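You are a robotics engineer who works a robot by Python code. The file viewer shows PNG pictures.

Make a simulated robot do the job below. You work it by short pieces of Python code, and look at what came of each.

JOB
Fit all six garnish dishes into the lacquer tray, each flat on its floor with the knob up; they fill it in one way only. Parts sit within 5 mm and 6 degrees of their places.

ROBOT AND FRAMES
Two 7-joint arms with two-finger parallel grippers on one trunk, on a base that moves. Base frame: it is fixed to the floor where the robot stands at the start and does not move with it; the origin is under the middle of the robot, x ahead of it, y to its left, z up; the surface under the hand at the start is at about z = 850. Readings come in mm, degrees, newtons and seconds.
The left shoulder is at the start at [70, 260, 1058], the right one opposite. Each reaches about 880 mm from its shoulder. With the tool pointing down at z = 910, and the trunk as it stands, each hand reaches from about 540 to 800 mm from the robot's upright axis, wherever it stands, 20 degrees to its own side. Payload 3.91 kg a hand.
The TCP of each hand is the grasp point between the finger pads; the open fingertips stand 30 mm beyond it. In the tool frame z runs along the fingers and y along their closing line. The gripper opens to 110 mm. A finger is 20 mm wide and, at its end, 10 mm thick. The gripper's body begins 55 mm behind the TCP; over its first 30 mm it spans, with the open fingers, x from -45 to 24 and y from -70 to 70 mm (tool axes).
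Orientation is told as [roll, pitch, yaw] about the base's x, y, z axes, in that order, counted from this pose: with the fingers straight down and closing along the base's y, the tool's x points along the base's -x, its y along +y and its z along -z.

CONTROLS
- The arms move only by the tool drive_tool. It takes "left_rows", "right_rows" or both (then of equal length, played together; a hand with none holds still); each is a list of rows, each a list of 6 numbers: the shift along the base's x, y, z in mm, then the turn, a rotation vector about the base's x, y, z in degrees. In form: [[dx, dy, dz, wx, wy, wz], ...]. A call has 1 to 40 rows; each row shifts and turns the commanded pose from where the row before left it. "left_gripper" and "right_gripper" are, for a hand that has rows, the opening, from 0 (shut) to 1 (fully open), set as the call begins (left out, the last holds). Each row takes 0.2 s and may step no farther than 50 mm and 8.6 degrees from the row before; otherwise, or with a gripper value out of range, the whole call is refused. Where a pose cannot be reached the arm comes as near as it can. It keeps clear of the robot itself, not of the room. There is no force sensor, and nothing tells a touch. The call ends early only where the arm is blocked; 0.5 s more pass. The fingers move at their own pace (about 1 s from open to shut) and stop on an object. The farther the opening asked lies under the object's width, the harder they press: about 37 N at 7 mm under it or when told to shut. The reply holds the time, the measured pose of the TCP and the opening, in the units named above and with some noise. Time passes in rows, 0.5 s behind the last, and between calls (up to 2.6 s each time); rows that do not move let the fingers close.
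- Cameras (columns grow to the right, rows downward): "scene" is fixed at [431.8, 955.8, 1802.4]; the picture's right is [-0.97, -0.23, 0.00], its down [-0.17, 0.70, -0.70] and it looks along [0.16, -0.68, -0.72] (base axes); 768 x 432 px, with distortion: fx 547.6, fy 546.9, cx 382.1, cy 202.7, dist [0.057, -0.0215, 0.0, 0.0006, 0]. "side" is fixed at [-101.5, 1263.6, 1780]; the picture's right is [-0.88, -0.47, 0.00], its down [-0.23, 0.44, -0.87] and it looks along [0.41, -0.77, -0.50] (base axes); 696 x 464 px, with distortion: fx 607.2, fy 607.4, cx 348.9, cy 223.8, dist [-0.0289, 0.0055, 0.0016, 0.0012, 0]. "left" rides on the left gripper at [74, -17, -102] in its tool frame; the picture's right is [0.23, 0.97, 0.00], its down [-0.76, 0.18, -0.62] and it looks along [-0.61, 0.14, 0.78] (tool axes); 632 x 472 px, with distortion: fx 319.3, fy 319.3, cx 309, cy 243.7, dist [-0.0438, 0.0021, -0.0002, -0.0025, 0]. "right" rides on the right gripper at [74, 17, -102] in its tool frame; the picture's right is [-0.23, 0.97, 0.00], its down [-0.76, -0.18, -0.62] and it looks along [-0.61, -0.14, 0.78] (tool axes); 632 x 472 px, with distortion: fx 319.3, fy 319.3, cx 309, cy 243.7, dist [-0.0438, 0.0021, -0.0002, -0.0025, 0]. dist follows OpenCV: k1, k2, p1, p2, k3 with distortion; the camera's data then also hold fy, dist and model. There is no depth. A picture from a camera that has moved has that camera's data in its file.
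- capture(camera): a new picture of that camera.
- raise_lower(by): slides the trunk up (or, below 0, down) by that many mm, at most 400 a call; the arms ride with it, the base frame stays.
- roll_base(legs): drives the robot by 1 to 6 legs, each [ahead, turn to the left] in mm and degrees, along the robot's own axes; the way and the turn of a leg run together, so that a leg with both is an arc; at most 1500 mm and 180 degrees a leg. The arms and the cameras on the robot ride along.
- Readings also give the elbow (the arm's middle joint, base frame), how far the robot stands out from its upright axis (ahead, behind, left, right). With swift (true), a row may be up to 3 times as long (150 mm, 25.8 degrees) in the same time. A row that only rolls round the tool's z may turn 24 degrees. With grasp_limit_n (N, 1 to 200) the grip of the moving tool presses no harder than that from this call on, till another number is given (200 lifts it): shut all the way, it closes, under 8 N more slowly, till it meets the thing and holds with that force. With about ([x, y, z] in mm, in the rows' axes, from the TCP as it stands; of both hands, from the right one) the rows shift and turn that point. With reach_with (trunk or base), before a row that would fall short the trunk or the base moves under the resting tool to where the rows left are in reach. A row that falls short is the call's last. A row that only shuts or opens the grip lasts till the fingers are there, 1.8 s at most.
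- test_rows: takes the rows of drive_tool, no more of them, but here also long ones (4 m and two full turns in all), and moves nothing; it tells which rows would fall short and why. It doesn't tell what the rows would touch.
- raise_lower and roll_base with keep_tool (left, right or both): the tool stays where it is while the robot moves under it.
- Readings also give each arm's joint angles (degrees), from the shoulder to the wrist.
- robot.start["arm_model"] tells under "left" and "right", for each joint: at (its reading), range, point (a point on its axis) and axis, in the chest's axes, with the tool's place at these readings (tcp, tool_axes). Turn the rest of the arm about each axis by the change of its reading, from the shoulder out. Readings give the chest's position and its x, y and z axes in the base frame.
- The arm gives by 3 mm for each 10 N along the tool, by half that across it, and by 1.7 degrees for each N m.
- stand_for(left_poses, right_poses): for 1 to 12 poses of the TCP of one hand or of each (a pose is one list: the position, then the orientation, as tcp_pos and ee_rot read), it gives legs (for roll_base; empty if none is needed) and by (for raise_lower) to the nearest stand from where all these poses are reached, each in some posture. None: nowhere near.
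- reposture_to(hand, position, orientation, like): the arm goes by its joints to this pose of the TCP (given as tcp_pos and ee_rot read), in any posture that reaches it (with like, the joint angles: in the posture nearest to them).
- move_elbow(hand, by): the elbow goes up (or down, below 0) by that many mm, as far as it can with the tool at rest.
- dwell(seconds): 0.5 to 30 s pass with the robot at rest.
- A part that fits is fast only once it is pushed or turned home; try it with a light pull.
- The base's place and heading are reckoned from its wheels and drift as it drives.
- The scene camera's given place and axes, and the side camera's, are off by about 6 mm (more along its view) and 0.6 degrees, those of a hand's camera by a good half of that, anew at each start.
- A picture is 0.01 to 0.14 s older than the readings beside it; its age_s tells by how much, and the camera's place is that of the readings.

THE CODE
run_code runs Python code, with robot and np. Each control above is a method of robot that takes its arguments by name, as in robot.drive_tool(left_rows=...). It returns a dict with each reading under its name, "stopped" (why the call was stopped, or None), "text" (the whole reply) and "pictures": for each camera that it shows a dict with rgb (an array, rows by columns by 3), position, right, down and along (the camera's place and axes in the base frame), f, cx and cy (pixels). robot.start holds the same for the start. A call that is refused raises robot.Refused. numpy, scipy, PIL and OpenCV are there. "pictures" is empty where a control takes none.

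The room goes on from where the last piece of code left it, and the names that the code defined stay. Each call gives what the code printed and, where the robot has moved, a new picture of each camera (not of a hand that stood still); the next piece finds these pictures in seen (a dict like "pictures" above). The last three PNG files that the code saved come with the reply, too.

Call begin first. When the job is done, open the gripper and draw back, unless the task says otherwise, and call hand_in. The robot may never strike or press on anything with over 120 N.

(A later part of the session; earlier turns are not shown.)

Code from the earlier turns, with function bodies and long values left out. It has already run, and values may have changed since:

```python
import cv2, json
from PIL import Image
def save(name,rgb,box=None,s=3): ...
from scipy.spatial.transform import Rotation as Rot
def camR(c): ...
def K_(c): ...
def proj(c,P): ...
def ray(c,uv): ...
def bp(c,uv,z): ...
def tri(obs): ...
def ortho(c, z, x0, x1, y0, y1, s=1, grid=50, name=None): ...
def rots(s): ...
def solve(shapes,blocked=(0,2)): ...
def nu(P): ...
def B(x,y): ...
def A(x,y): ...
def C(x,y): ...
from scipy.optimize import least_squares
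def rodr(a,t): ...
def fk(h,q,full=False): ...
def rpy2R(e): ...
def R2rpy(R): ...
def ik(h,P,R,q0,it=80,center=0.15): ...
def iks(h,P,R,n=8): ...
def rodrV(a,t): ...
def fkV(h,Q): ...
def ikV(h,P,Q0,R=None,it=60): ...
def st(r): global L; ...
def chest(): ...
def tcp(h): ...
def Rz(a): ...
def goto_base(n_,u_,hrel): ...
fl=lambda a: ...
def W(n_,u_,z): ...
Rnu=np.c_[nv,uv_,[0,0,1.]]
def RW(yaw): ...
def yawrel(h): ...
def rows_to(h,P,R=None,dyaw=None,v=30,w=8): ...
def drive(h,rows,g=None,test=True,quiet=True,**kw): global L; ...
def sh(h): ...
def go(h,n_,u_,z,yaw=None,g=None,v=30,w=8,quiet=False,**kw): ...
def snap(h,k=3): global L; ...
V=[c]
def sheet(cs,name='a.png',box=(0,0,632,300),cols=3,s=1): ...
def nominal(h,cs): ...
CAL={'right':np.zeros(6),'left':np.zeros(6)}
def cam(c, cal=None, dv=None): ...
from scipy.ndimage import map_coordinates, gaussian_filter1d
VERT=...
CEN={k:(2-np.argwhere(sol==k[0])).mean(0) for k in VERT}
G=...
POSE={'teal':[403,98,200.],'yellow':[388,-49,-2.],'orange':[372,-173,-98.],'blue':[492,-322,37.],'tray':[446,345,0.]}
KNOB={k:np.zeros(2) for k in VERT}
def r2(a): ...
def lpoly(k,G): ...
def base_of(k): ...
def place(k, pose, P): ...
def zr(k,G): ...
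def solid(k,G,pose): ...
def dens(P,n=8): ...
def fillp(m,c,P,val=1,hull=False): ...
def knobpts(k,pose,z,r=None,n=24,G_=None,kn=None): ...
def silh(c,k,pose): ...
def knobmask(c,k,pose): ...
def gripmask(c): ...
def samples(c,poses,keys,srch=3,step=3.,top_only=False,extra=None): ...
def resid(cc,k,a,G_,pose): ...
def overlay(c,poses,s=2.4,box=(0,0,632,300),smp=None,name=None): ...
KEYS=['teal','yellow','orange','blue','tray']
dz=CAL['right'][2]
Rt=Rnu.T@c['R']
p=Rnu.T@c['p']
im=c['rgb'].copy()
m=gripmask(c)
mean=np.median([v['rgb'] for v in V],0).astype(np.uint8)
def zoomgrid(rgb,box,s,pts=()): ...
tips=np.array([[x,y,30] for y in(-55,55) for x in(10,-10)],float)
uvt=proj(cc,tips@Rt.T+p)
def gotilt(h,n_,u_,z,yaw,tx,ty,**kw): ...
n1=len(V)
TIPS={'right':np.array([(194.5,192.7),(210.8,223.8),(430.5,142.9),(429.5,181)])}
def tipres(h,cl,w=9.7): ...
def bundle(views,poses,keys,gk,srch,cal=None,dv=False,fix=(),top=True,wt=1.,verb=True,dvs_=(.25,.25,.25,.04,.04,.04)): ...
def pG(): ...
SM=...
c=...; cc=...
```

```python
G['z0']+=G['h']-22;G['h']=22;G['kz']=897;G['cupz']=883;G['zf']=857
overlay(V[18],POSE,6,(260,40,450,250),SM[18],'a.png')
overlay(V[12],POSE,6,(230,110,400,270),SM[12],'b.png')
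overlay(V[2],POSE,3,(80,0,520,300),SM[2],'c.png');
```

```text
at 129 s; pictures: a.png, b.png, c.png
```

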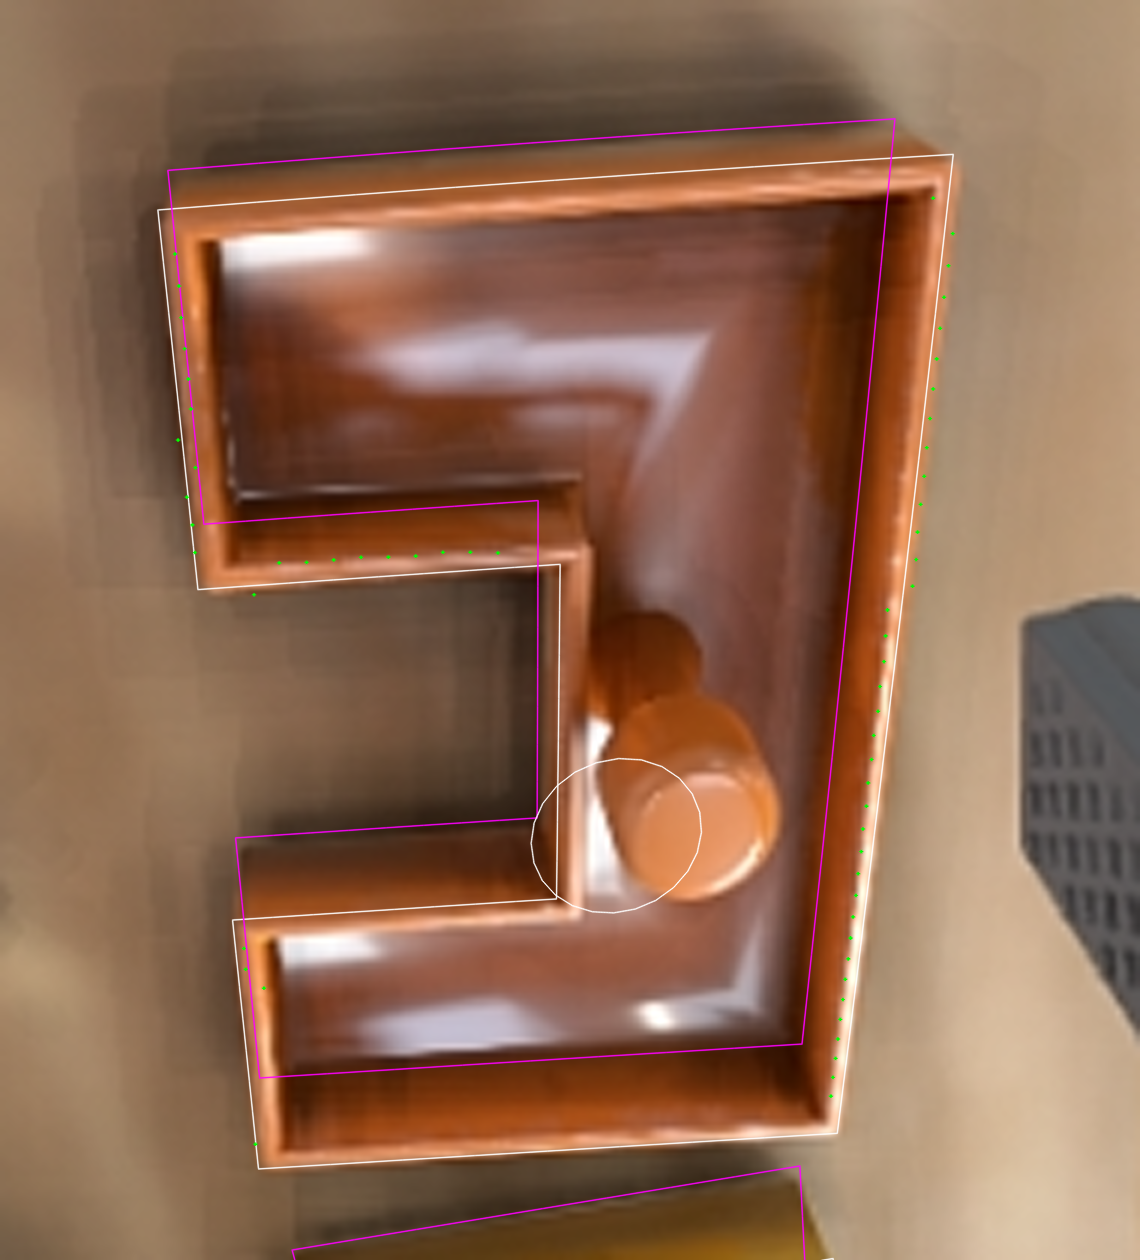

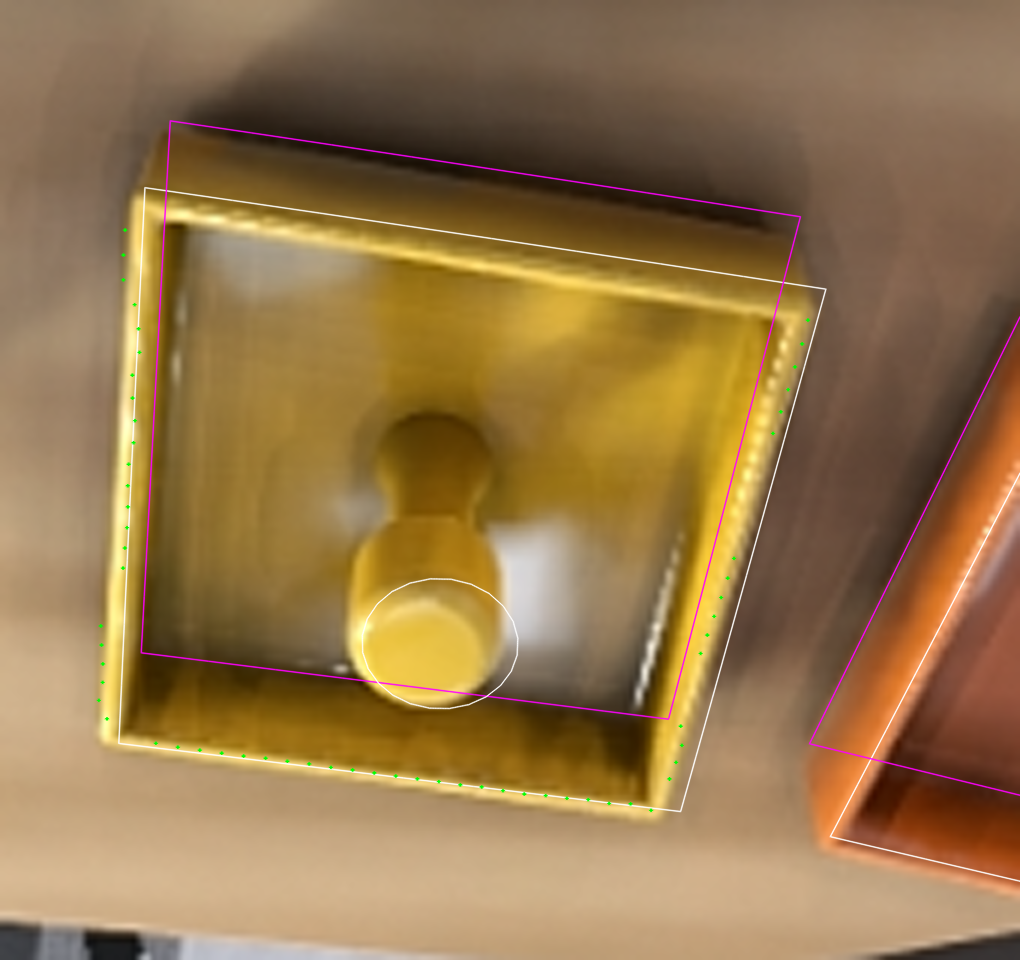

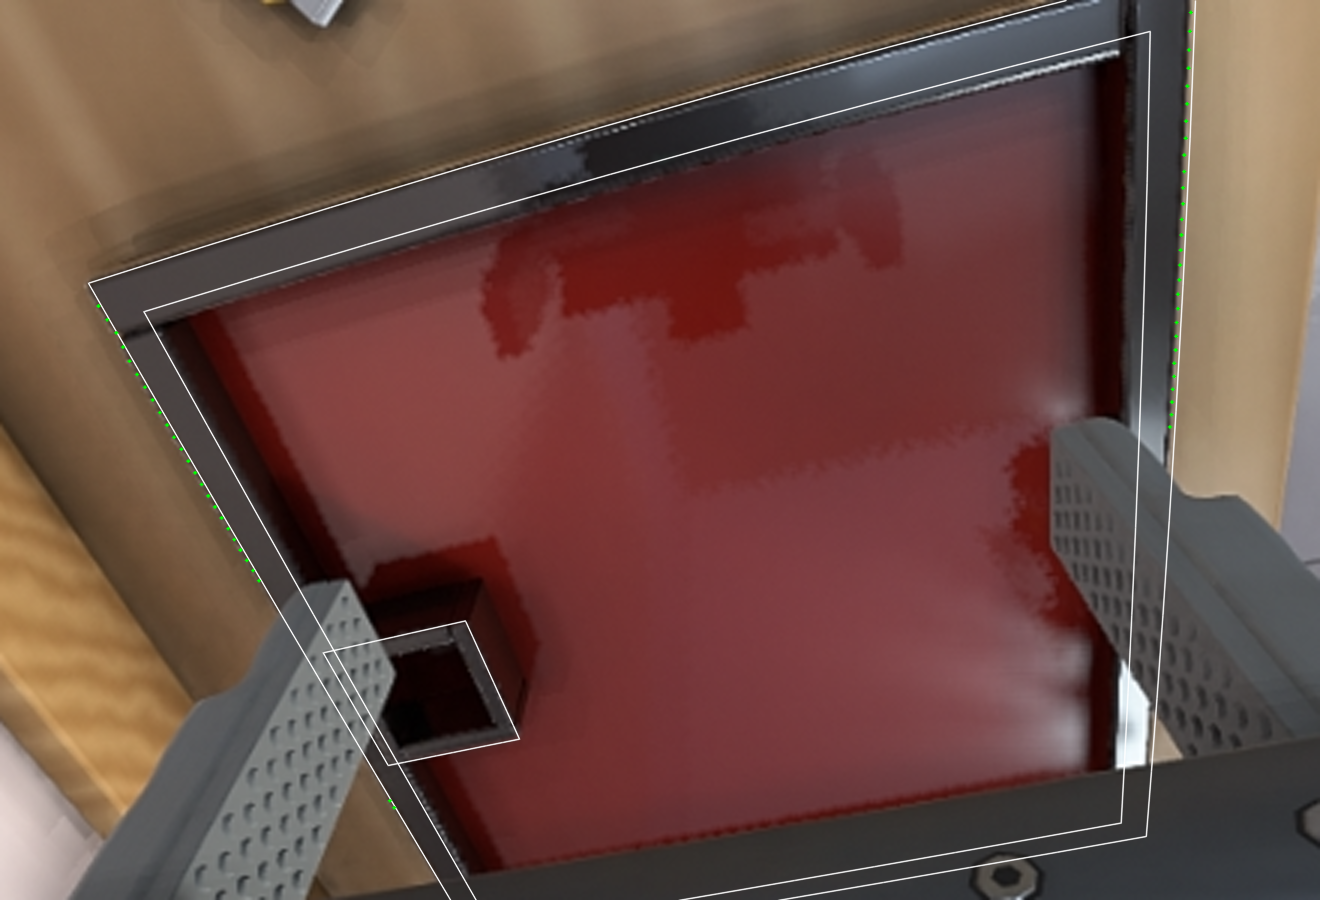

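```python
def samples(c,poses,keys,srch=3,step=3.,top_only=False,extra=None):
    cc=cam(c,dv=c.get('dv'));gm=gripmask(c);out=[]
    if extra is not None: gm=gm|extra
    sil={k:silh(cc,k,poses[k]) for k in poses if k!='tray'};km={k:knobmask(cc,k,poses[k]) for k in sil}
    if 'tray' in poses: sil['cup']=silh(cc,'cup',poses['tray'])
    img=c['rgb'].astype(np.float32);o=np.arange(-srch-2,srch+2.01,.25)
    for k in keys:
        pose=poses[base_of(k)];b,t=solid(k,G,pose)
        occ=gm.copy()
        for ob in sil:
            if ob!=k and not (k in VERT and c.get('held')==k): occ|=cv2.dilate(sil[ob],np.ones((3,3),np.uint8))
        for ob in km:
            if ob==k or c.get('held')!=k: occ|=cv2.dilate(km[ob],np.ones((3,3),np.uint8))
        own=sil.get(k)
        for i in range(len(b)):
            j=(i+1)%len(b);d=t[j]-t[i];ln=np.linalg.norm(d);nr=np.array([-d[1],d[0],0])/ln
            facing=(cc['position']-t[i])@nr
            lvl=1 if facing<0 else 0
            if (top_only or k not in VERT) and lvl==0: continue
            A_,B_=(t[i],t[j]) if lvl else (b[i],b[j])
            s=np.arange(4,ln-3.9,step)/ln;P=A_+s[:,None]*(B_-A_)
            uv=proj(cc,P);tg_=proj(cc,P+d/ln)-uv;ok=uv[:,0]>-5000
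            tg_/=np.linalg.norm(tg_,axis=1)[:,None]+1e-9;nn=np.c_[-tg_[:,1],tg_[:,0]]
            nn*=np.sign(((proj(cc,P+nr)-uv)*nn).sum(1))[:,None]
            for q in np.where(ok)[0]:
                ch=(uv[q]+np.array([-2,0,2.5,srch+.5])[:,None]*nn[q]).round().astype(int)
                if ch.min()<3 or ch[:,0].max()>628 or ch[:,1].max()>468 or occ[ch[:,1],ch[:,0]].any(): continue
                if own is not None and own[ch[2:,1],ch[2:,0]].any(): continue
                pp=(uv[q]+o[:,None,None]*nn[q]+np.array([-2,-1,0,1,2])[None,:,None]*tg_[q]).astype(np.float32)
                pr=cv2.remap(img,pp[...,0],pp[...,1],cv2.INTER_CUBIC).mean(1)
                gr=np.linalg.norm(gaussian_filter1d(pr,2.,axis=0,order=1),axis=1)*4
                thr=max(9,.4*gr[6:-6].max());pk=np.where((gr[1:-1]>gr[:-2])&(gr[1:-1]>=gr[2:])&(gr[1:-1]>thr))[0]+1
                pk=pk[(pk>=8)&(pk<len(o)-8)]
                if not len(pk): continue
                m=pk[-1];dd=(gr[m-1]-gr[m+1])/(2*(gr[m-1]-2*gr[m]+gr[m+1]))
                out.append((k,i,lvl,s[q],*(uv[q]+(o[m]+dd*.25)*nn[q]),*nn[q],min(1,gr[m]/30)*(1 if lvl else .4)))
    res={}
    for k in keys:
        a=np.array([x[1:] for x in out if x[0]==k])
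        if len(a): res[k]=a
    return res
def report(views,SM,poses):
  for i,(c,sm) in enumerate(zip(views,SM)):
    cc=cam(c,dv=c.get('dv'));s=''
    for k,a in sm.items():
        e=resid(cc,k,a,G,poses[base_of(k)]);s+=' '+k+str([round(float(np.median(e[a[:,0]==j])),1) for j in np.unique(a[:,0]) if (a[:,0]==j).sum()>3])
    print(i,s,c.get('dv',''))
G['tin']=101.5
for sr in (6,4,3):
    SM=bundle(V,POSE,KEYS,['pitch','inset','z0','tout','tz'],sr,'right');print(CAL['right'],tipres('right',CAL['right']).ravel());pG()
print(POSE);report(V,SM,POSE)
```

```text
n 2771 median|e| 0.53 px rms 1.18
[-2.11 -2.97 -4.37  0.01 -0.34  0.02] [ 2.39 -0.93  2.22 -0.01 -1.3  -0.56 -0.26  0.06]
{'pitch': 39.82, 'inset': 0.6, 'z0': 850.31, 'h': 22.0, 'tout': 112.7, 'tin': 101.5, 'tz': 872.97, 'cupw': 19.5, 'cupz': 883.0, 'cupn': 82.0, 'kz': 897.0, 'kr': 9.0, 'kb': 868.0, 'zf': 857.0}
n 2856 median|e| 0.52 px rms 0.96
[-2.   -2.84 -4.33  0.04 -0.32  0.02] [ 2.37 -0.77  2.21  0.13 -1.4  -0.38 -0.34  0.21]
{'pitch': 39.87, 'inset': 0.61, 'z0': 850.18, 'h': 22.0, 'tout': 112.67, 'tin': 101.5, 'tz': 872.92, 'cupw': 19.5, 'cupz': 883.0, 'cupn': 82.0, 'kz': 897.0, 'kr': 9.0, 'kb': 868.0, 'zf': 857.0}
n 2860 median|e| 0.50 px rms 0.85
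[-1.94 -2.88 -4.34  0.04 -0.32  0.01] [ 2.47 -0.69  2.32  0.19 -1.35 -0.35 -0.29  0.23]
{'pitch': 39.91, 'inset': 0.62, 'z0': 850.1, 'h': 22.0, 'tout': 112.63, 'tin': 101.5, 'tz': 872.98, 'cupw': 19.5, 'cupz': 883.0, 'cupn': 82.0, 'kz': 897.0, 'kr': 9.0, 'kb': 868.0, 'zf': 857.0}
{'teal': array([399.52,  99.32, 201.58]), 'yellow': array([389.5 , -47.87,  -2.36]), 'orange': array([ 372.84, -173.67,  -98.95]), 'blue': array([ 494.51, -318.8 ,   36.1 ]), 'tray': array([445.38, 345.96,   0.83])}
0  teal[-0.9, 0.2] tray[0.4, -0.2] 
1  tray[0.7, 0.2] 
2  tray[-0.5, 1.3] 
3  tray[0.2, -0.6, -0.0, 0.3] 
4  tray[0.1, -1.5, -0.4, 0.7] 
5  teal[-0.8, 0.2] yellow[-1.6] tray[0.2, -1.1, -0.4] 
6  tray[0.3, 0.2, -0.5, 0.2] 
7  tray[0.1, 0.2, 0.1] 
8  tray[-0.3, 0.5, 0.3] 
9  teal[-0.9, -1.3, 1.2] 
10  teal[0.5, 0.3, 0.2, -0.4] tray[0.7] 
11  teal[-0.2, -1.0] yellow[-0.2, 0.0] orange[-1.3] 
12  teal[-1.9, 2.1, -0.2] yellow[0.5, -0.6, -0.7] 
13  yellow[-3.0, 1.8] orange[-0.1, 0.4, 0.2] 
14  orange[3.1, -1.7] blue[-1.4, -0.3, 0.4, 0.0] 
15  yellow[] orange[1.4, 0.5, 0.2] blue[0.4, -1.4, -0.2, 0.9] 
16  blue[1.0, -0.6] 
17  orange[-0.7] blue[0.1, -0.3, -0.1, -0.4] 
18  orange[0.8, -1.1, 0.1, -1.4, -0.2] blue[-1.1, 0.1] 
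19  yellow[-0.5, -0.2, 1.0] orange[-1.7, 0.2, 0.5] 
20  teal[0.7, 0.9, -0.4, -1.2] 
21  teal[-0.6, -0.9, 1.2] tray[1.0, -0.3] 
22  teal[-1.0, 0.4, 0.6] yellow[-0.2, -0.0] 
23  teal[1.3, 0.8, 0.4] 
24  teal[0.5, -0.3, 0.5, -0.7, -0.8] 
25  tray[-1.3, 0.1, -1.2]
at 129 s; pictures: none, as the robot has not moved
```

```python
for sr in (4,3):
    SM=bundle(V,POSE,KEYS,['pitch','inset','z0','tout','tz'],sr,'right',dv=True,dvs_=(1,1,1,.2,.2,.2));print(CAL['right'],tipres('right',CAL['right']).ravel());pG()
print(POSE);report(V,SM,POSE)
```

```text
n 2859 median|e| 0.13 px rms 0.60
[-2.01 -2.41 -3.06  0.19 -0.28  0.09] [ 1.03 -0.27  1.06  0.73 -1.12  0.09 -0.13  0.9 ]
{'pitch': 39.97, 'inset': 0.7, 'z0': 849.71, 'h': 22.0, 'tout': 111.78, 'tin': 101.5, 'tz': 874.15, 'cupw': 19.5, 'cupz': 883.0, 'cupn': 82.0, 'kz': 897.0, 'kr': 9.0, 'kb': 868.0, 'zf': 857.0}
n 2917 median|e| 0.13 px rms 0.48
[-1.98 -2.37 -3.1   0.19 -0.27  0.09] [ 1.06 -0.25  1.09  0.73 -1.18  0.11 -0.18  0.9 ]
{'pitch': 39.98, 'inset': 0.7, 'z0': 849.75, 'h': 22.0, 'tout': 111.87, 'tin': 101.5, 'tz': 873.93, 'cupw': 19.5, 'cupz': 883.0, 'cupn': 82.0, 'kz': 897.0, 'kr': 9.0, 'kb': 868.0, 'zf': 857.0}
{'teal': array([399.38,  99.47, 201.84]), 'yellow': array([389.9 , -48.51,  -2.48]), 'orange': array([ 372.42, -172.71,  -98.98]), 'blue': array([ 494.25, -318.73,   36.31]), 'tray': array([445.28, 345.61,   0.77])}
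0  teal[0.2, 0.0] tray[-0.0, -0.0] [ 0.03 -0.06  0.26 -0.02 -0.02 -0.09]
1  tray[0.1, 0.1] [ 0.01  0.    1.   -0.04 -0.02 -0.03]
2  tray[0.0, 0.0] [-0.54 -0.01  0.87 -0.    0.04  0.01]
3  tray[0.0, -0.0, -0.0, -0.0] [-0.09  0.06 -0.4  -0.01 -0.06 -0.08]
4  teal[] tray[0.1, -0.0, -0.0, -0.0] [-0.09  0.28 -0.82  0.11 -0.02  0.01]
5  teal[0.4, -0.1] yellow[-0.5] tray[-0.0, -0.0, -0.1] [ 0.66 -0.1  -0.5  -0.09 -0.14  0.09]
6  tray[-0.3, 0.2, -0.1, 0.1] [ 0.08  0.06 -0.35 -0.13 -0.12 -0.1 ]
7  tray[0.0, -0.0, 0.0] [ 0.03  0.    0.06 -0.06  0.01 -0.03]
8  tray[-0.0, 0.0, -0.0] [-0.11 -0.31  0.54 -0.07  0.07  0.11]
9  teal[-0.0, -0.0, 0.1] [ 0.76 -0.33  0.09 -0.02 -0.09  0.02]
10  teal[0.2, -0.1, 0.0, 0.0] tray[0.0] [-0.24  0.61  0.39  0.05  0.05  0.06]
11  teal[-0.1, 0.1] yellow[0.0, 0.0] orange[-0.2] [ 0.23  0.13  0.38  0.02 -0.01  0.05]
12  teal[-0.1, 2.4, 1.5] yellow[0.2, -0.0, 0.0] [ 0.74 -0.66 -0.2  -0.04 -0.06  0.03]
13  yellow[-0.0, 0.0] orange[-0.0, 0.0, 0.0] [-0.77  1.2   0.29  0.1   0.05 -0.06]
14  orange[0.1, -0.1] blue[0.0, -0.2, 0.7, 0.0] [-0.53 -0.13 -0.95 -0.11  0.03  0.18]
15  yellow[] orange[0.2, 0.0, 0.1] blue[0.1, -0.1, 0.0, -0.0] [0.   0.79 0.62 0.11 0.06 0.02]
16  blue[0.0, -0.0] [ 0.8   0.01 -0.02 -0.02 -0.05 -0.05]
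17  orange[0.2] blue[0.8, -0.4, 0.0, -0.1, -0.1] [-0.2  -0.6   0.27  0.    0.06 -0.02]
18  orange[0.2, -0.0, 0.5, 0.2, 0.2] blue[-0.2, 0.0] [-0.52 -0.72  0.82 -0.01  0.13 -0.02]
19  yellow[-0.0, -0.0, -0.0] orange[-0.0, 0.0, -0.0] [ 0.32  0.59 -0.73  0.03 -0.03 -0.12]
20  teal[-0.1, 0.2, -0.1, -0.1] [-0.67  0.4  -0.91 -0.03  0.06  0.  ]
21  teal[-0.0, -0.3, 0.3] tray[0.2, 0.1] [ 0.47 -0.94  0.26  0.05 -0.12 -0.  ]
22  teal[-0.1, -0.0, -0.1] yellow[-0.0] [ 0.47  0.36 -0.01  0.01 -0.04  0.01]
23  teal[-0.1, 0.1, 0.0] [-0.19  0.41  0.43  0.05  0.01  0.04]
24  teal[-0.0, -0.0, 0.0, -0.0, -0.0] [-0.23 -0.49 -0.36 -0.05  0.01  0.01]
25  tray[-0.0, 0.0, -0.0] [-0.44 -0.56 -1.   -0.13  0.04 -0.02]
at 129 s; pictures: none, as the robot has not moved
```

```python
G['pitch']=40.;G['cupn']=80.;G['cupw']=19.;G['cupz']=881.
K2=KEYS+['trayin','cup']
for sr in (4,3,2):
    SM=bundle(V,POSE,K2,['inset','z0','tout','tz','tin','cupw','cupn','cupz'],sr,'right',dv=True,dvs_=(.7,.7,.7,.12,.12,.12));print(CAL['right']);pG()
overlay(V[8],POSE,5,(330,0,560,270),SM[8],'a.png')
def kcrop(i,k,s=8,hw=36):
    cc=cam(V[i],dv=V[i].get('dv'));q=proj(cc,place(k,POSE[k],[[*KNOB[k],885]]))[0].round().astype(int)
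    box=(q[0]-hw,q[1]-hw,q[0]+hw,q[1]+hw);im=cv2.resize(V[i]['rgb'][box[1]:box[3],box[0]:box[2]],None,fx=s,fy=s,interpolation=cv2.INTER_CUBIC)
    for z in (G['kz'],G['kb']):
        uv=proj(cc,knobpts(k,POSE[k],z,n=24))
        for p in np.round(((uv-box[:2]+.5)*s-.5)*16).astype(int): cv2.circle(im,(int(p[0]),int(p[1])),20,(255,255,255) if z==G['kz'] else (255,0,255),-1,cv2.LINE_AA,4)
    return im
G['kb']=880;G['kz']=899
sheet([kcrop(i,k) for i,k in [(12,'yellow'),(19,'yellow'),(11,'yellow'),(21,'teal'),(10,'teal'),(12,'teal')]],'b.png',(0,0,576,576))
```

```text
n 3530 median|e| 0.16 px rms 0.70
[-1.96 -2.34 -3.38  0.15 -0.27  0.1 ]
{'pitch': 40.0, 'inset': 0.68, 'z0': 849.69, 'h': 22.0, 'tout': 112.04, 'tin': 100.07, 'tz': 873.7, 'cupw': 19.9, 'cupz': 883.73, 'cupn': 79.92, 'kz': 897.0, 'kr': 9.0, 'kb': 868.0, 'zf': 857.0}
n 3607 median|e| 0.16 px rms 0.58
[-1.93 -2.34 -3.38  0.16 -0.26  0.09]
{'pitch': 40.0, 'inset': 0.67, 'z0': 849.71, 'h': 22.0, 'tout': 112.03, 'tin': 100.13, 'tz': 873.73, 'cupw': 19.79, 'cupz': 884.01, 'cupn': 79.93, 'kz': 897.0, 'kr': 9.0, 'kb': 868.0, 'zf': 857.0}
n 3617 median|e| 0.15 px rms 0.48
[-1.95 -2.35 -3.37  0.15 -0.26  0.09]
{'pitch': 40.0, 'inset': 0.65, 'z0': 849.66, 'h': 22.0, 'tout': 112.03, 'tin': 100.12, 'tz': 873.72, 'cupw': 19.77, 'cupz': 884.05, 'cupn': 79.91, 'kz': 897.0, 'kr': 9.0, 'kb': 868.0, 'zf': 857.0}
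at 129 s; pictures: a.png, b.png
```

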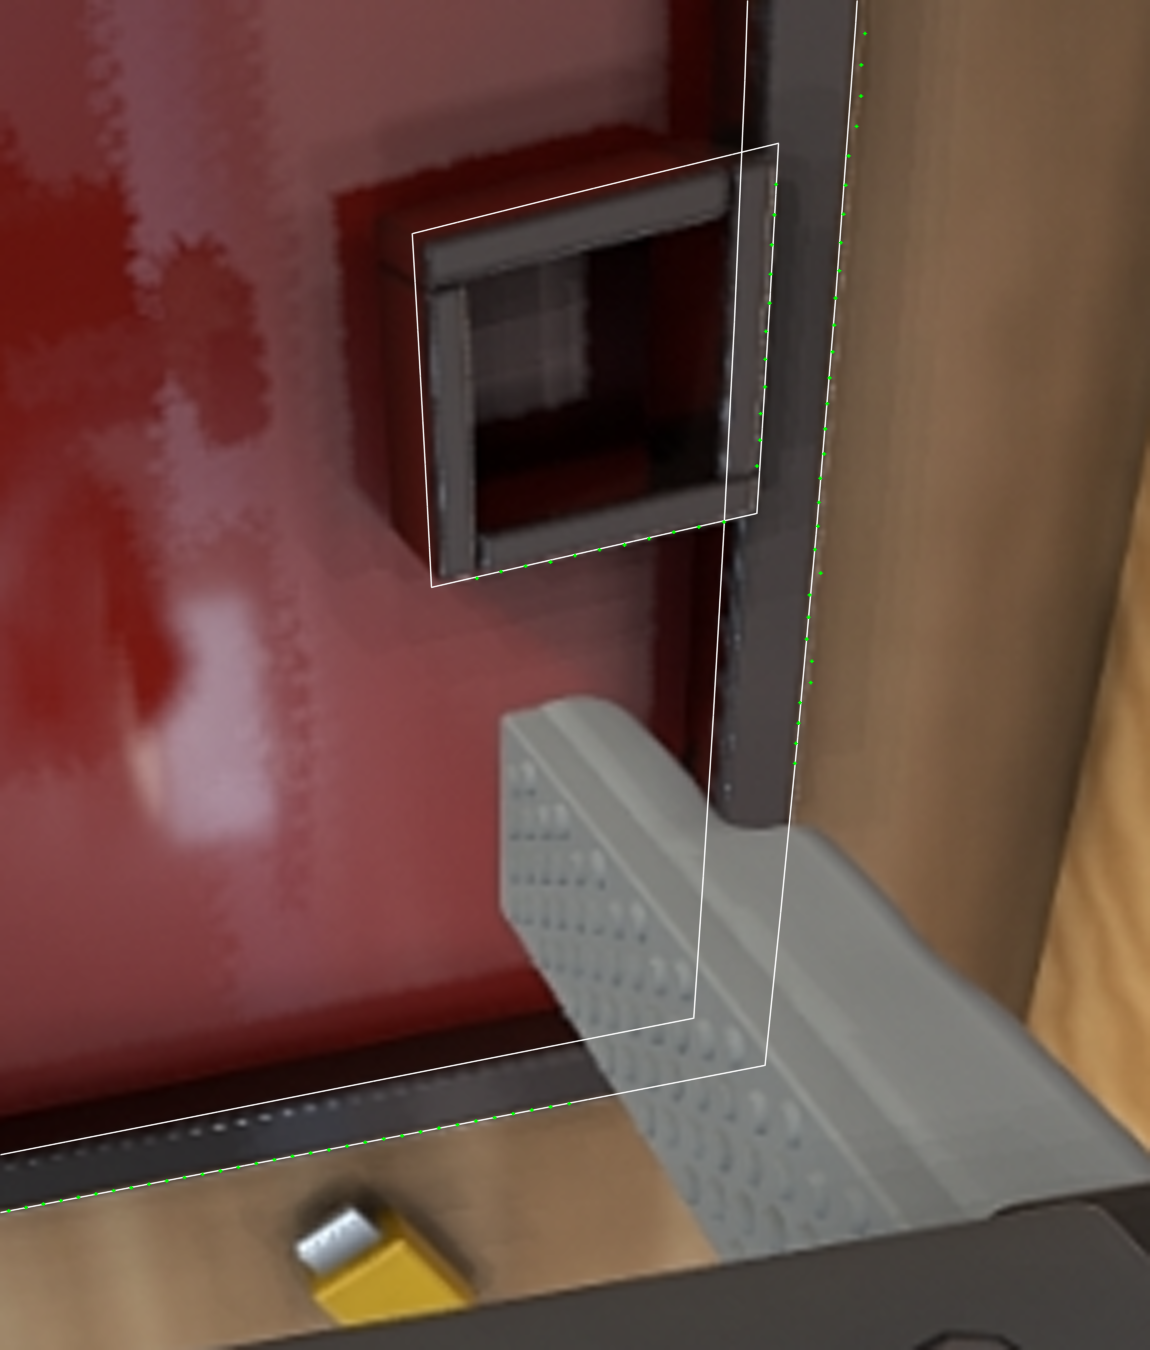

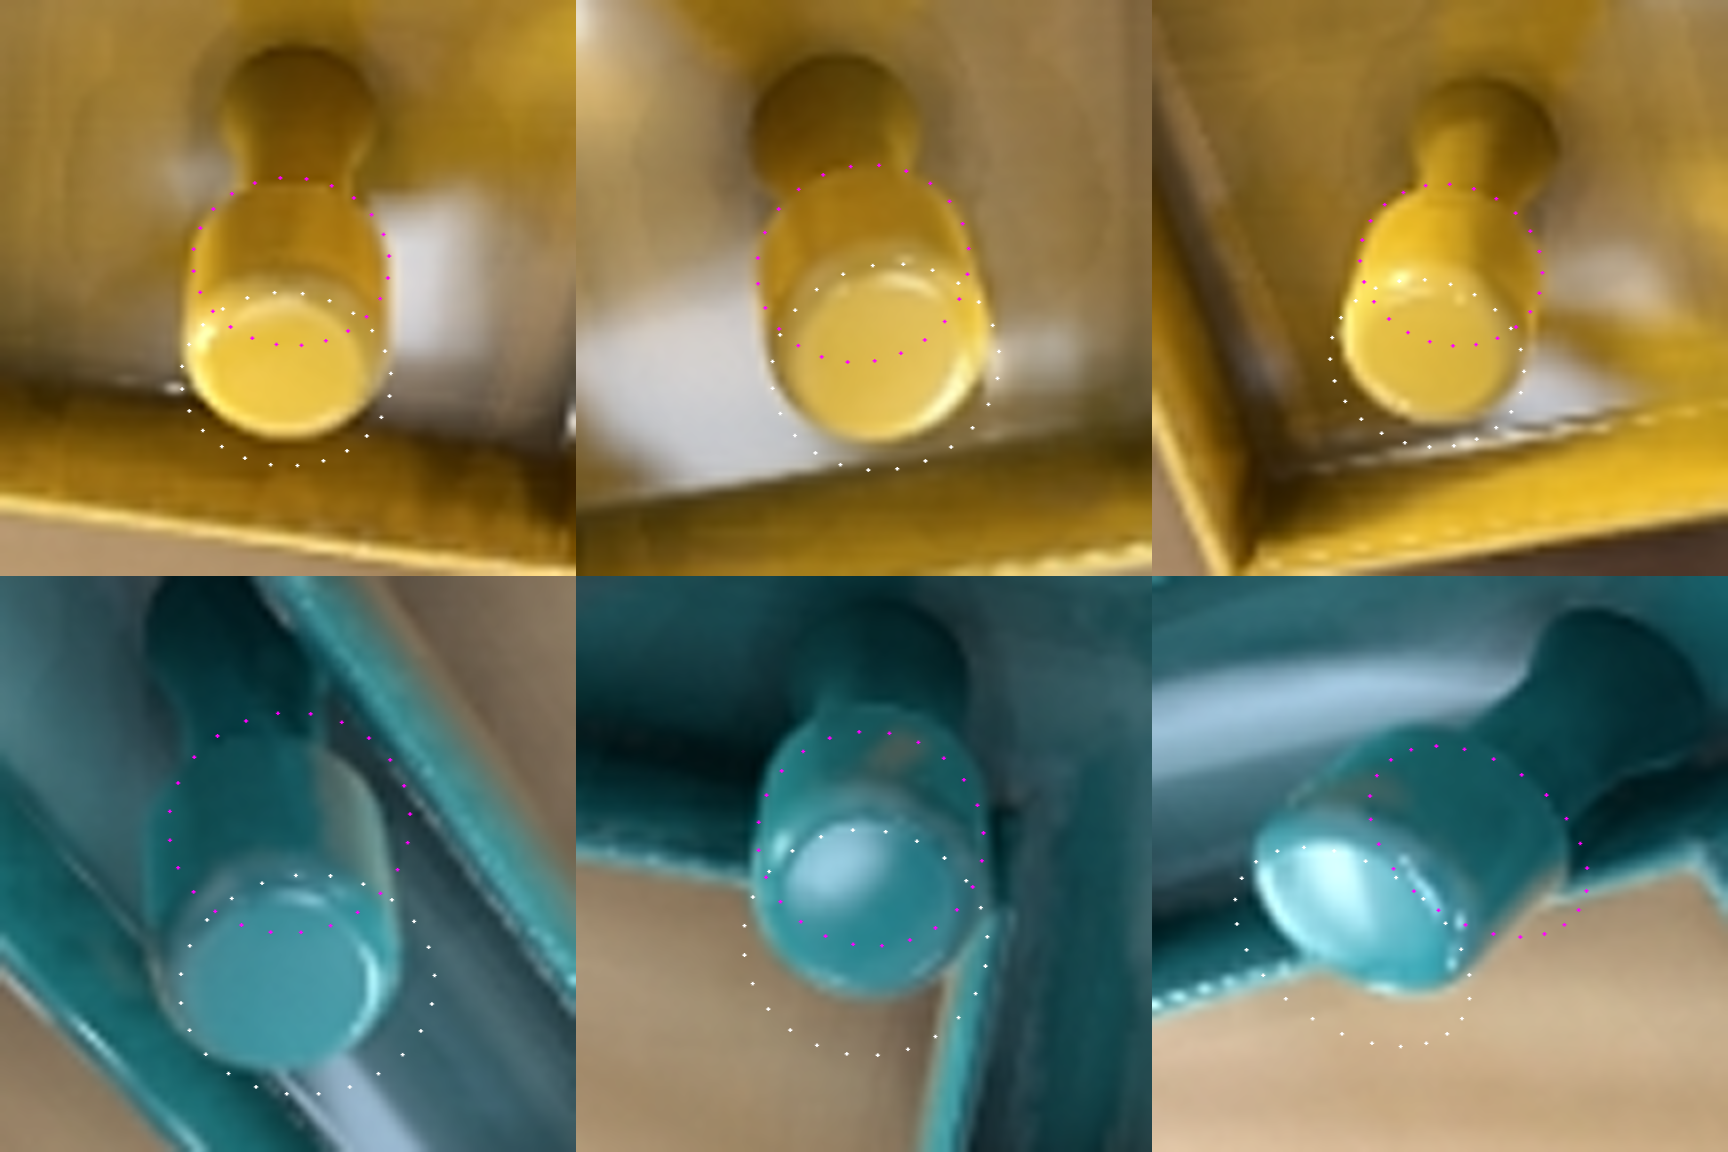

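```python
def ksamples(c,k,pose,srch=4):
    cc=cam(c,dv=c.get('dv'));gm=gripmask(c);img=c['rgb'].astype(np.float32);o=np.arange(-srch-2,srch+2.01,.25)
    P=np.vstack([knobpts(k,pose,G['kz']-1.8,n=36),knobpts(k,pose,G['kb'],n=36)]);uv=proj(cc,P)
    if uv.min()<8 or uv[:,0].max()>620 or uv[:,1].max()>300: return []
    hull=cv2.convexHull(uv.astype(np.float32),returnPoints=False).ravel();out=[];cen=uv.mean(0)
    for i in hull:
        b=i//36*36;t=uv[b+(i+1)%36]-uv[b+(i-1)%36];t/=np.linalg.norm(t);nn=np.array([-t[1],t[0]]);nn*=np.sign(nn@(uv[i]-cen))
        if gm[int(uv[i,1]),int(uv[i,0])]: continue
        pp=(uv[i]+o[:,None,None]*nn+np.array([-1,0,1])[None,:,None]*t).astype(np.float32)
        pr=cv2.remap(img,pp[...,0],pp[...,1],cv2.INTER_CUBIC).mean(1);gr=np.linalg.norm(gaussian_filter1d(pr,2.,axis=0,order=1),axis=1)*4
        m=8+np.argmax(gr[8:-8])
        if gr[m]>7 and 8<m<len(o)-9: out.append((i,*(uv[i]+o[m]*nn),*nn,min(1,gr[m]/25)))
    return np.array(out)
def fitknobs(views,poses,ks,free=False,srch=4):
    D=[(cam(c,dv=c.get('dv')),k,ksamples(c,k,poses[k],srch)) for c in views for k in ks];D=[d for d in D if len(d[2])>8]
    def f(x):
        kz,kb,kr=x[-3:] if free else (G['kz'],G['kb'],G['kr']);o=[]
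        for cc,k,a in D:
            kn=x[2*ks.index(k):][:2];P=np.vstack([knobpts(k,poses[k],kz-1.8,kr,36,kn=kn),knobpts(k,poses[k],kb,kr,36,kn=kn)])
            o.append(((proj(cc,P[a[:,0].astype(int)])-a[:,1:3])*a[:,3:5]).sum(1)*a[:,5])
        return np.concatenate(o)
    r=least_squares(f,np.r_[np.concatenate([KNOB[k] for k in ks]),[G['kz'],G['kb'],G['kr']] if free else []],loss='cauchy',f_scale=.4)
    for i,k in enumerate(ks): KNOB[k]=r.x[2*i:2*i+2].copy()
    if free: G['kz'],G['kb'],G['kr']=r.x[-3:]
    print(len(D),np.median(abs(r.fun)).round(2),r.x)
G['kz']=897;KNOB['teal']=np.array([-2.,-1]);KNOB['blue']=np.array([1.,2]);KNOB['orange']=np.array([0,-7.5])
ks=['yellow','teal','blue','orange']
fitknobs(V,POSE,ks,False,5);fitknobs(V,POSE,ks,True,3);fitknobs(V,POSE,ks,True,2)
sheet([kcrop(i,k,6) for i,k in [(12,'yellow'),(21,'teal'),(10,'teal'),(12,'teal'),(13,'orange'),(18,'orange'),(15,'blue'),(17,'blue')]],'b.png',(0,0,432,432),4)
for k in ks: print(k,KNOB[k],place(k,POSE[k],[[*KNOB[k],0]]),CEN[k]*40+KNOB[k])
```

```text
19 0.46 [ 0.09 -0.06 -2.43  0.11 -0.11  2.2   0.21 -8.17]
19 0.21 [ -0.01  -0.07  -2.39   0.23  -0.08   2.35   0.12  -8.32 896.34 880.52   8.93]
19 0.23 [  0.01  -0.09  -2.38   0.21  -0.11   2.33   0.13  -8.31 896.33 880.56   8.93]
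yellow [ 0.01 -0.09] [[389.83 -48.59   0.  ]] [ 60.01 -60.09]
teal [-2.38  0.21] [[401.63 100.21   0.  ]] [-72.38  50.21]
blue [-0.11  2.33] [[ 492.8  -316.97    0.  ]] [-10.11  -7.67]
orange [ 0.13 -8.31] [[ 364.22 -171.71    0.  ]] [-39.87 -72.31]
at 129 s; pictures: b.png
```

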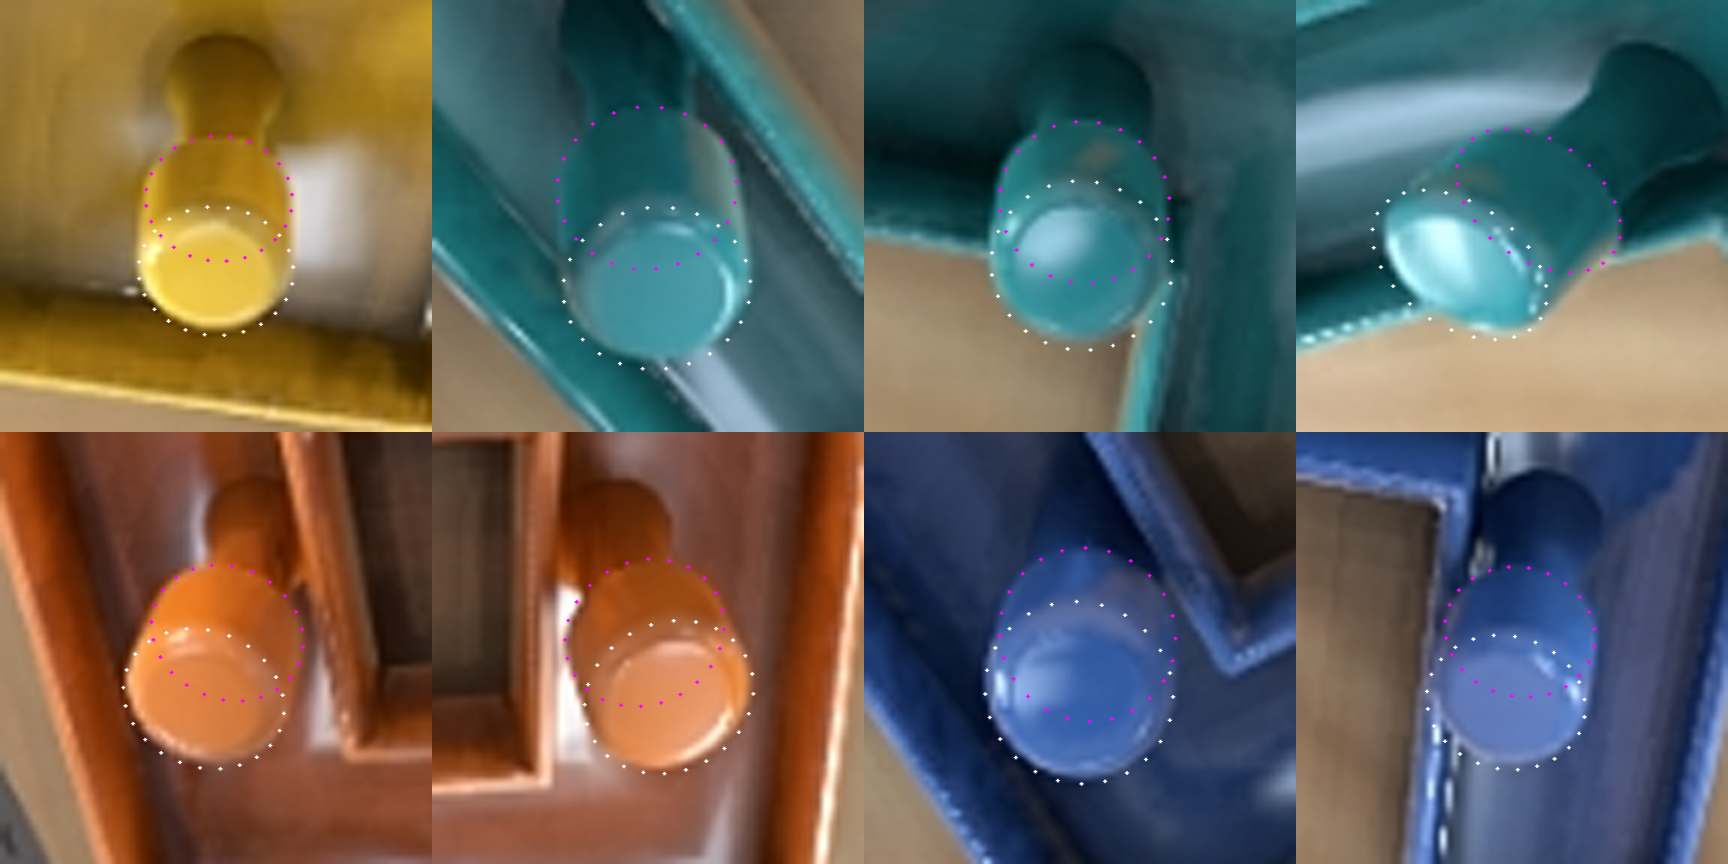

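```python
KNOB.update(yellow=np.zeros(2),teal=np.array([-2.35,0]),blue=np.array([0,2.35]),orange=np.array([0,-8.3]))
G['th']=3.;G['kr']=9.
_lp=lpoly
def lpoly(k,G):
    if k.endswith('_in'):
        g=dict(G);g['inset']=G['inset']+G['th'];return _lp(k[:-3],g)[::-1]
    return _lp(k,G)
def base_of(k): return 'tray' if k in('trayin','cup') else k.replace('_in','')
def samples(c,poses,keys,srch=3,step=3.,top_only=False,extra=None):
    cc=cam(c,dv=c.get('dv'));gm=gripmask(c);out=[]
    if extra is not None: gm=gm|extra
    sil={k:silh(cc,k,poses[k]) for k in poses if k!='tray'};km={k:knobmask(cc,k,poses[k]) for k in sil}
    if 'tray' in poses: sil['cup']=silh(cc,'cup',poses['tray'])
    top={k:solid(k,G,poses[base_of(k)])[1] for k in sil}
    tops={}
    for k in sil: m=np.zeros((472,632),np.uint8);fillp(m,cc,top[k]);tops[k]=m
    img=c['rgb'].astype(np.float32);o=np.arange(-srch-2,srch+2.01,.25);k3=np.ones((3,3),np.uint8)
    for k in keys:
        if base_of(k) not in poses: continue
        pose=poses[base_of(k)];b,t=solid(k,G,pose);zk=t[:,2].mean()
        occ=gm.copy()
        for ob in sil:
            if ob==k or ob==base_of(k): continue
            zo=top[ob][:,2].mean()
            if zo>zk+2: occ|=cv2.dilate(sil[ob],k3)
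            elif zo>zk-6 and not k.endswith('_in'): occ|=cv2.dilate(tops[ob],k3)
        for ob in km:
            if top[ob][:,2].mean()+25>zk: occ|=cv2.dilate(km[ob],k3)
        own=sil.get(k)
        for i in range(len(b)):
            j=(i+1)%len(b);d=t[j]-t[i];ln=np.linalg.norm(d);nr=np.array([-d[1],d[0],0])/ln
            facing=(cc['position']-t[i])@nr
            lvl=1 if facing<0 else 0
            if (top_only or k not in VERT) and lvl==0: continue
            A_,B_=(t[i],t[j]) if lvl else (b[i],b[j])
            s=np.arange(4,ln-3.9,step)/ln;P=A_+s[:,None]*(B_-A_)
            uv=proj(cc,P);tg_=proj(cc,P+d/ln)-uv;ok=uv[:,0]>-5000
            tg_/=np.linalg.norm(tg_,axis=1)[:,None]+1e-9;nn=np.c_[-tg_[:,1],tg_[:,0]]
            nn*=np.sign(((proj(cc,P+nr)-uv)*nn).sum(1))[:,None]
            for q in np.where(ok)[0]:
                ch=(uv[q]+np.array([-2,0,2.5,srch+.5])[:,None]*nn[q]).round().astype(int)
                if ch.min()<3 or ch[:,0].max()>628 or ch[:,1].max()>468 or occ[ch[:,1],ch[:,0]].any(): continue
                if own is not None and own[ch[2:,1],ch[2:,0]].any(): continue
                pp=(uv[q]+o[:,None,None]*nn[q]+np.array([-2,-1,0,1,2])[None,:,None]*tg_[q]).astype(np.float32)
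                pr=cv2.remap(img,pp[...,0],pp[...,1],cv2.INTER_CUBIC).mean(1)
                gr=np.linalg.norm(gaussian_filter1d(pr,2.,axis=0,order=1),axis=1)*4
                thr=max(9,.4*gr[6:-6].max());pk=np.where((gr[1:-1]>gr[:-2])&(gr[1:-1]>=gr[2:])&(gr[1:-1]>thr))[0]+1
                pk=pk[(pk>=8)&(pk<len(o)-8)]
                if not len(pk): continue
                m=pk[-1];dd=(gr[m-1]-gr[m+1])/(2*(gr[m-1]-2*gr[m]+gr[m+1]))
                out.append((k,i,lvl,s[q],*(uv[q]+(o[m]+dd*.25)*nn[q]),*nn[q],min(1,gr[m]/30)*(1 if lvl else .4)))
    res={}
    for k in keys:
        a=np.array([x[1:] for x in out if x[0]==k])
        if len(a): res[k]=a
    return res
K3=K2+[k+'_in' for k in ks]
for sr in (3,2):
    SM=bundle(V,POSE,K3,['pitch','inset','th','z0','tout','tz','tin','cupw','cupn','cupz'],sr,'right',dv=True,dvs_=(.7,.7,.7,.12,.12,.12));print(CAL['right'],tipres('right',CAL['right']).ravel());pG()
print(POSE);report(V[9:21],SM[9:21],POSE)
def floorview(i,box,s):
    cc=cam(V[i],dv=V[i].get('dv'));im=cv2.resize(V[i]['rgb'][box[1]:box[3],box[0]:box[2]],None,fx=s,fy=s,interpolation=cv2.INTER_CUBIC)
    im=(255*(im/255.)**.6).astype(np.uint8)
    for z,col in((850,(255,255,0)),(858,(0,255,0)),(866,(0,255,255))):
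        for k in('cup','trayin'):
            v=lpoly(k,G);uv=proj(cc,dens(place('tray',POSE['tray'],np.c_[v,np.full(4,z)]),6 if k=='cup' else 24))
            for p in np.round(((uv-box[:2]+.5)*s-.5)*16).astype(int): cv2.circle(im,(int(p[0]),int(p[1])),24,col,-1,cv2.LINE_AA,4)
    return im
Image.fromarray(np.hstack([floorview(2,(180,160,290,270),8),floorview(25,(130,10,240,120),8)])).save('a.png')
Image.fromarray(floorview(8,(370,10,510,130),8)).save('b.png')
```

```text
n 4469 median|e| 0.15 px rms 0.57
[-1.82 -2.27 -3.42  0.18 -0.25  0.09] [ 1.34 -0.21  1.31  0.7  -1.49  0.3  -0.46  0.99]
{'pitch': 40.03, 'inset': 0.71, 'z0': 849.87, 'h': 22.0, 'tout': 112.08, 'tin': 100.2, 'tz': 873.7, 'cupw': 19.79, 'cupz': 883.94, 'cupn': 79.98, 'kz': 896.33, 'kr': 9.0, 'kb': 880.56, 'zf': 857.0, 'th': 3.04}
n 4486 median|e| 0.15 px rms 0.47
[-1.82 -2.27 -3.42  0.18 -0.25  0.1 ] [ 1.34 -0.22  1.31  0.69 -1.49  0.3  -0.46  0.99]
{'pitch': 40.02, 'inset': 0.71, 'z0': 849.89, 'h': 22.0, 'tout': 112.08, 'tin': 100.19, 'tz': 873.68, 'cupw': 19.77, 'cupz': 883.98, 'cupn': 79.97, 'kz': 896.33, 'kr': 9.0, 'kb': 880.56, 'zf': 857.0, 'th': 3.04}
{'teal': array([399.26,  99.4 , 201.79]), 'yellow': array([389.82, -48.65,  -2.47]), 'orange': array([ 372.39, -172.72,  -98.99]), 'blue': array([ 494.49, -318.83,   36.17]), 'tray': array([445.27, 345.79,   0.8 ])}
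0  teal[-0.1, -0.1, 0.4] teal_in[0.1, -0.1, -0.0] [ 0.63 -0.32  0.12 -0.04 -0.06 -0.02]
1  teal[0.1, 0.0, -0.1, -0.2] tray[-0.2] trayin[0.3] yellow_in[0.6] teal_in[0.0, 0.0] [-0.28  0.58  0.88  0.02  0.02 -0.01]
2  teal[0.0, 0.1] yellow[0.0, -0.0] orange[-0.3] yellow_in[0.1, -0.1] teal_in[-0.8] orange_in[0.1] [ 0.13 -0.09  0.32 -0.02 -0.    0.06]
3  teal[-0.1, 0.1, 0.2] yellow[0.2, 0.0, 0.0] orange[] yellow_in[-0.0] teal_in[-0.1, -0.1] orange_in[0.0] [ 0.67 -0.82 -0.2  -0.05 -0.03  0.01]
4  yellow[-0.0, -0.0] orange[0.0, -0.0, -0.1] yellow_in[] orange_in[-0.4, 0.1, 0.1, 0.1, 0.3] [-1.08  0.89 -0.27  0.04  0.05 -0.03]
5  orange[0.4, -0.1] blue[0.0, -0.3, 0.5, 0.0] blue_in[-0.0, -0.0] orange_in[-0.1] [-0.24 -0.46 -0.7  -0.06  0.03  0.14]
6  yellow[] orange[0.9, 0.0] blue[0.0, -0.2, 0.2, -0.0] yellow_in[-0.3] blue_in[-0.1, -0.1] orange_in[-0.2, 0.2, -0.2] [ 0.05  0.8   0.51  0.04  0.01 -0.07]
7  blue[-0.0, -0.1] blue_in[0.1, -0.0, 0.0] [ 0.92  0.14 -0.21 -0.01 -0.04 -0.03]
8  orange[0.4] blue[0.8, -0.1, -0.1, -0.1, -0.3] blue_in[0.0] orange_in[0.0] [-0.04 -0.56  0.27  0.    0.04 -0.02]
9  orange[0.5, 0.0, 0.3, 0.1, 0.0] blue[-0.2, 0.2] blue_in[-0.1] orange_in[-0.0, -0.0] [-0.56 -0.52  0.67 -0.01  0.04 -0.03]
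10  yellow[-0.0, -0.0, -0.2] orange[-0.0, 0.1, -0.1] yellow_in[0.1] [ 0.31  0.86 -0.72  0.01 -0.02 -0.06]
11  teal[-0.1, 0.1, -0.2, -0.1] teal_in[-0.0, 0.1] [-0.83  0.44 -0.72 -0.02  0.04 -0.01]
at 129 s; pictures: a.png, b.png
```

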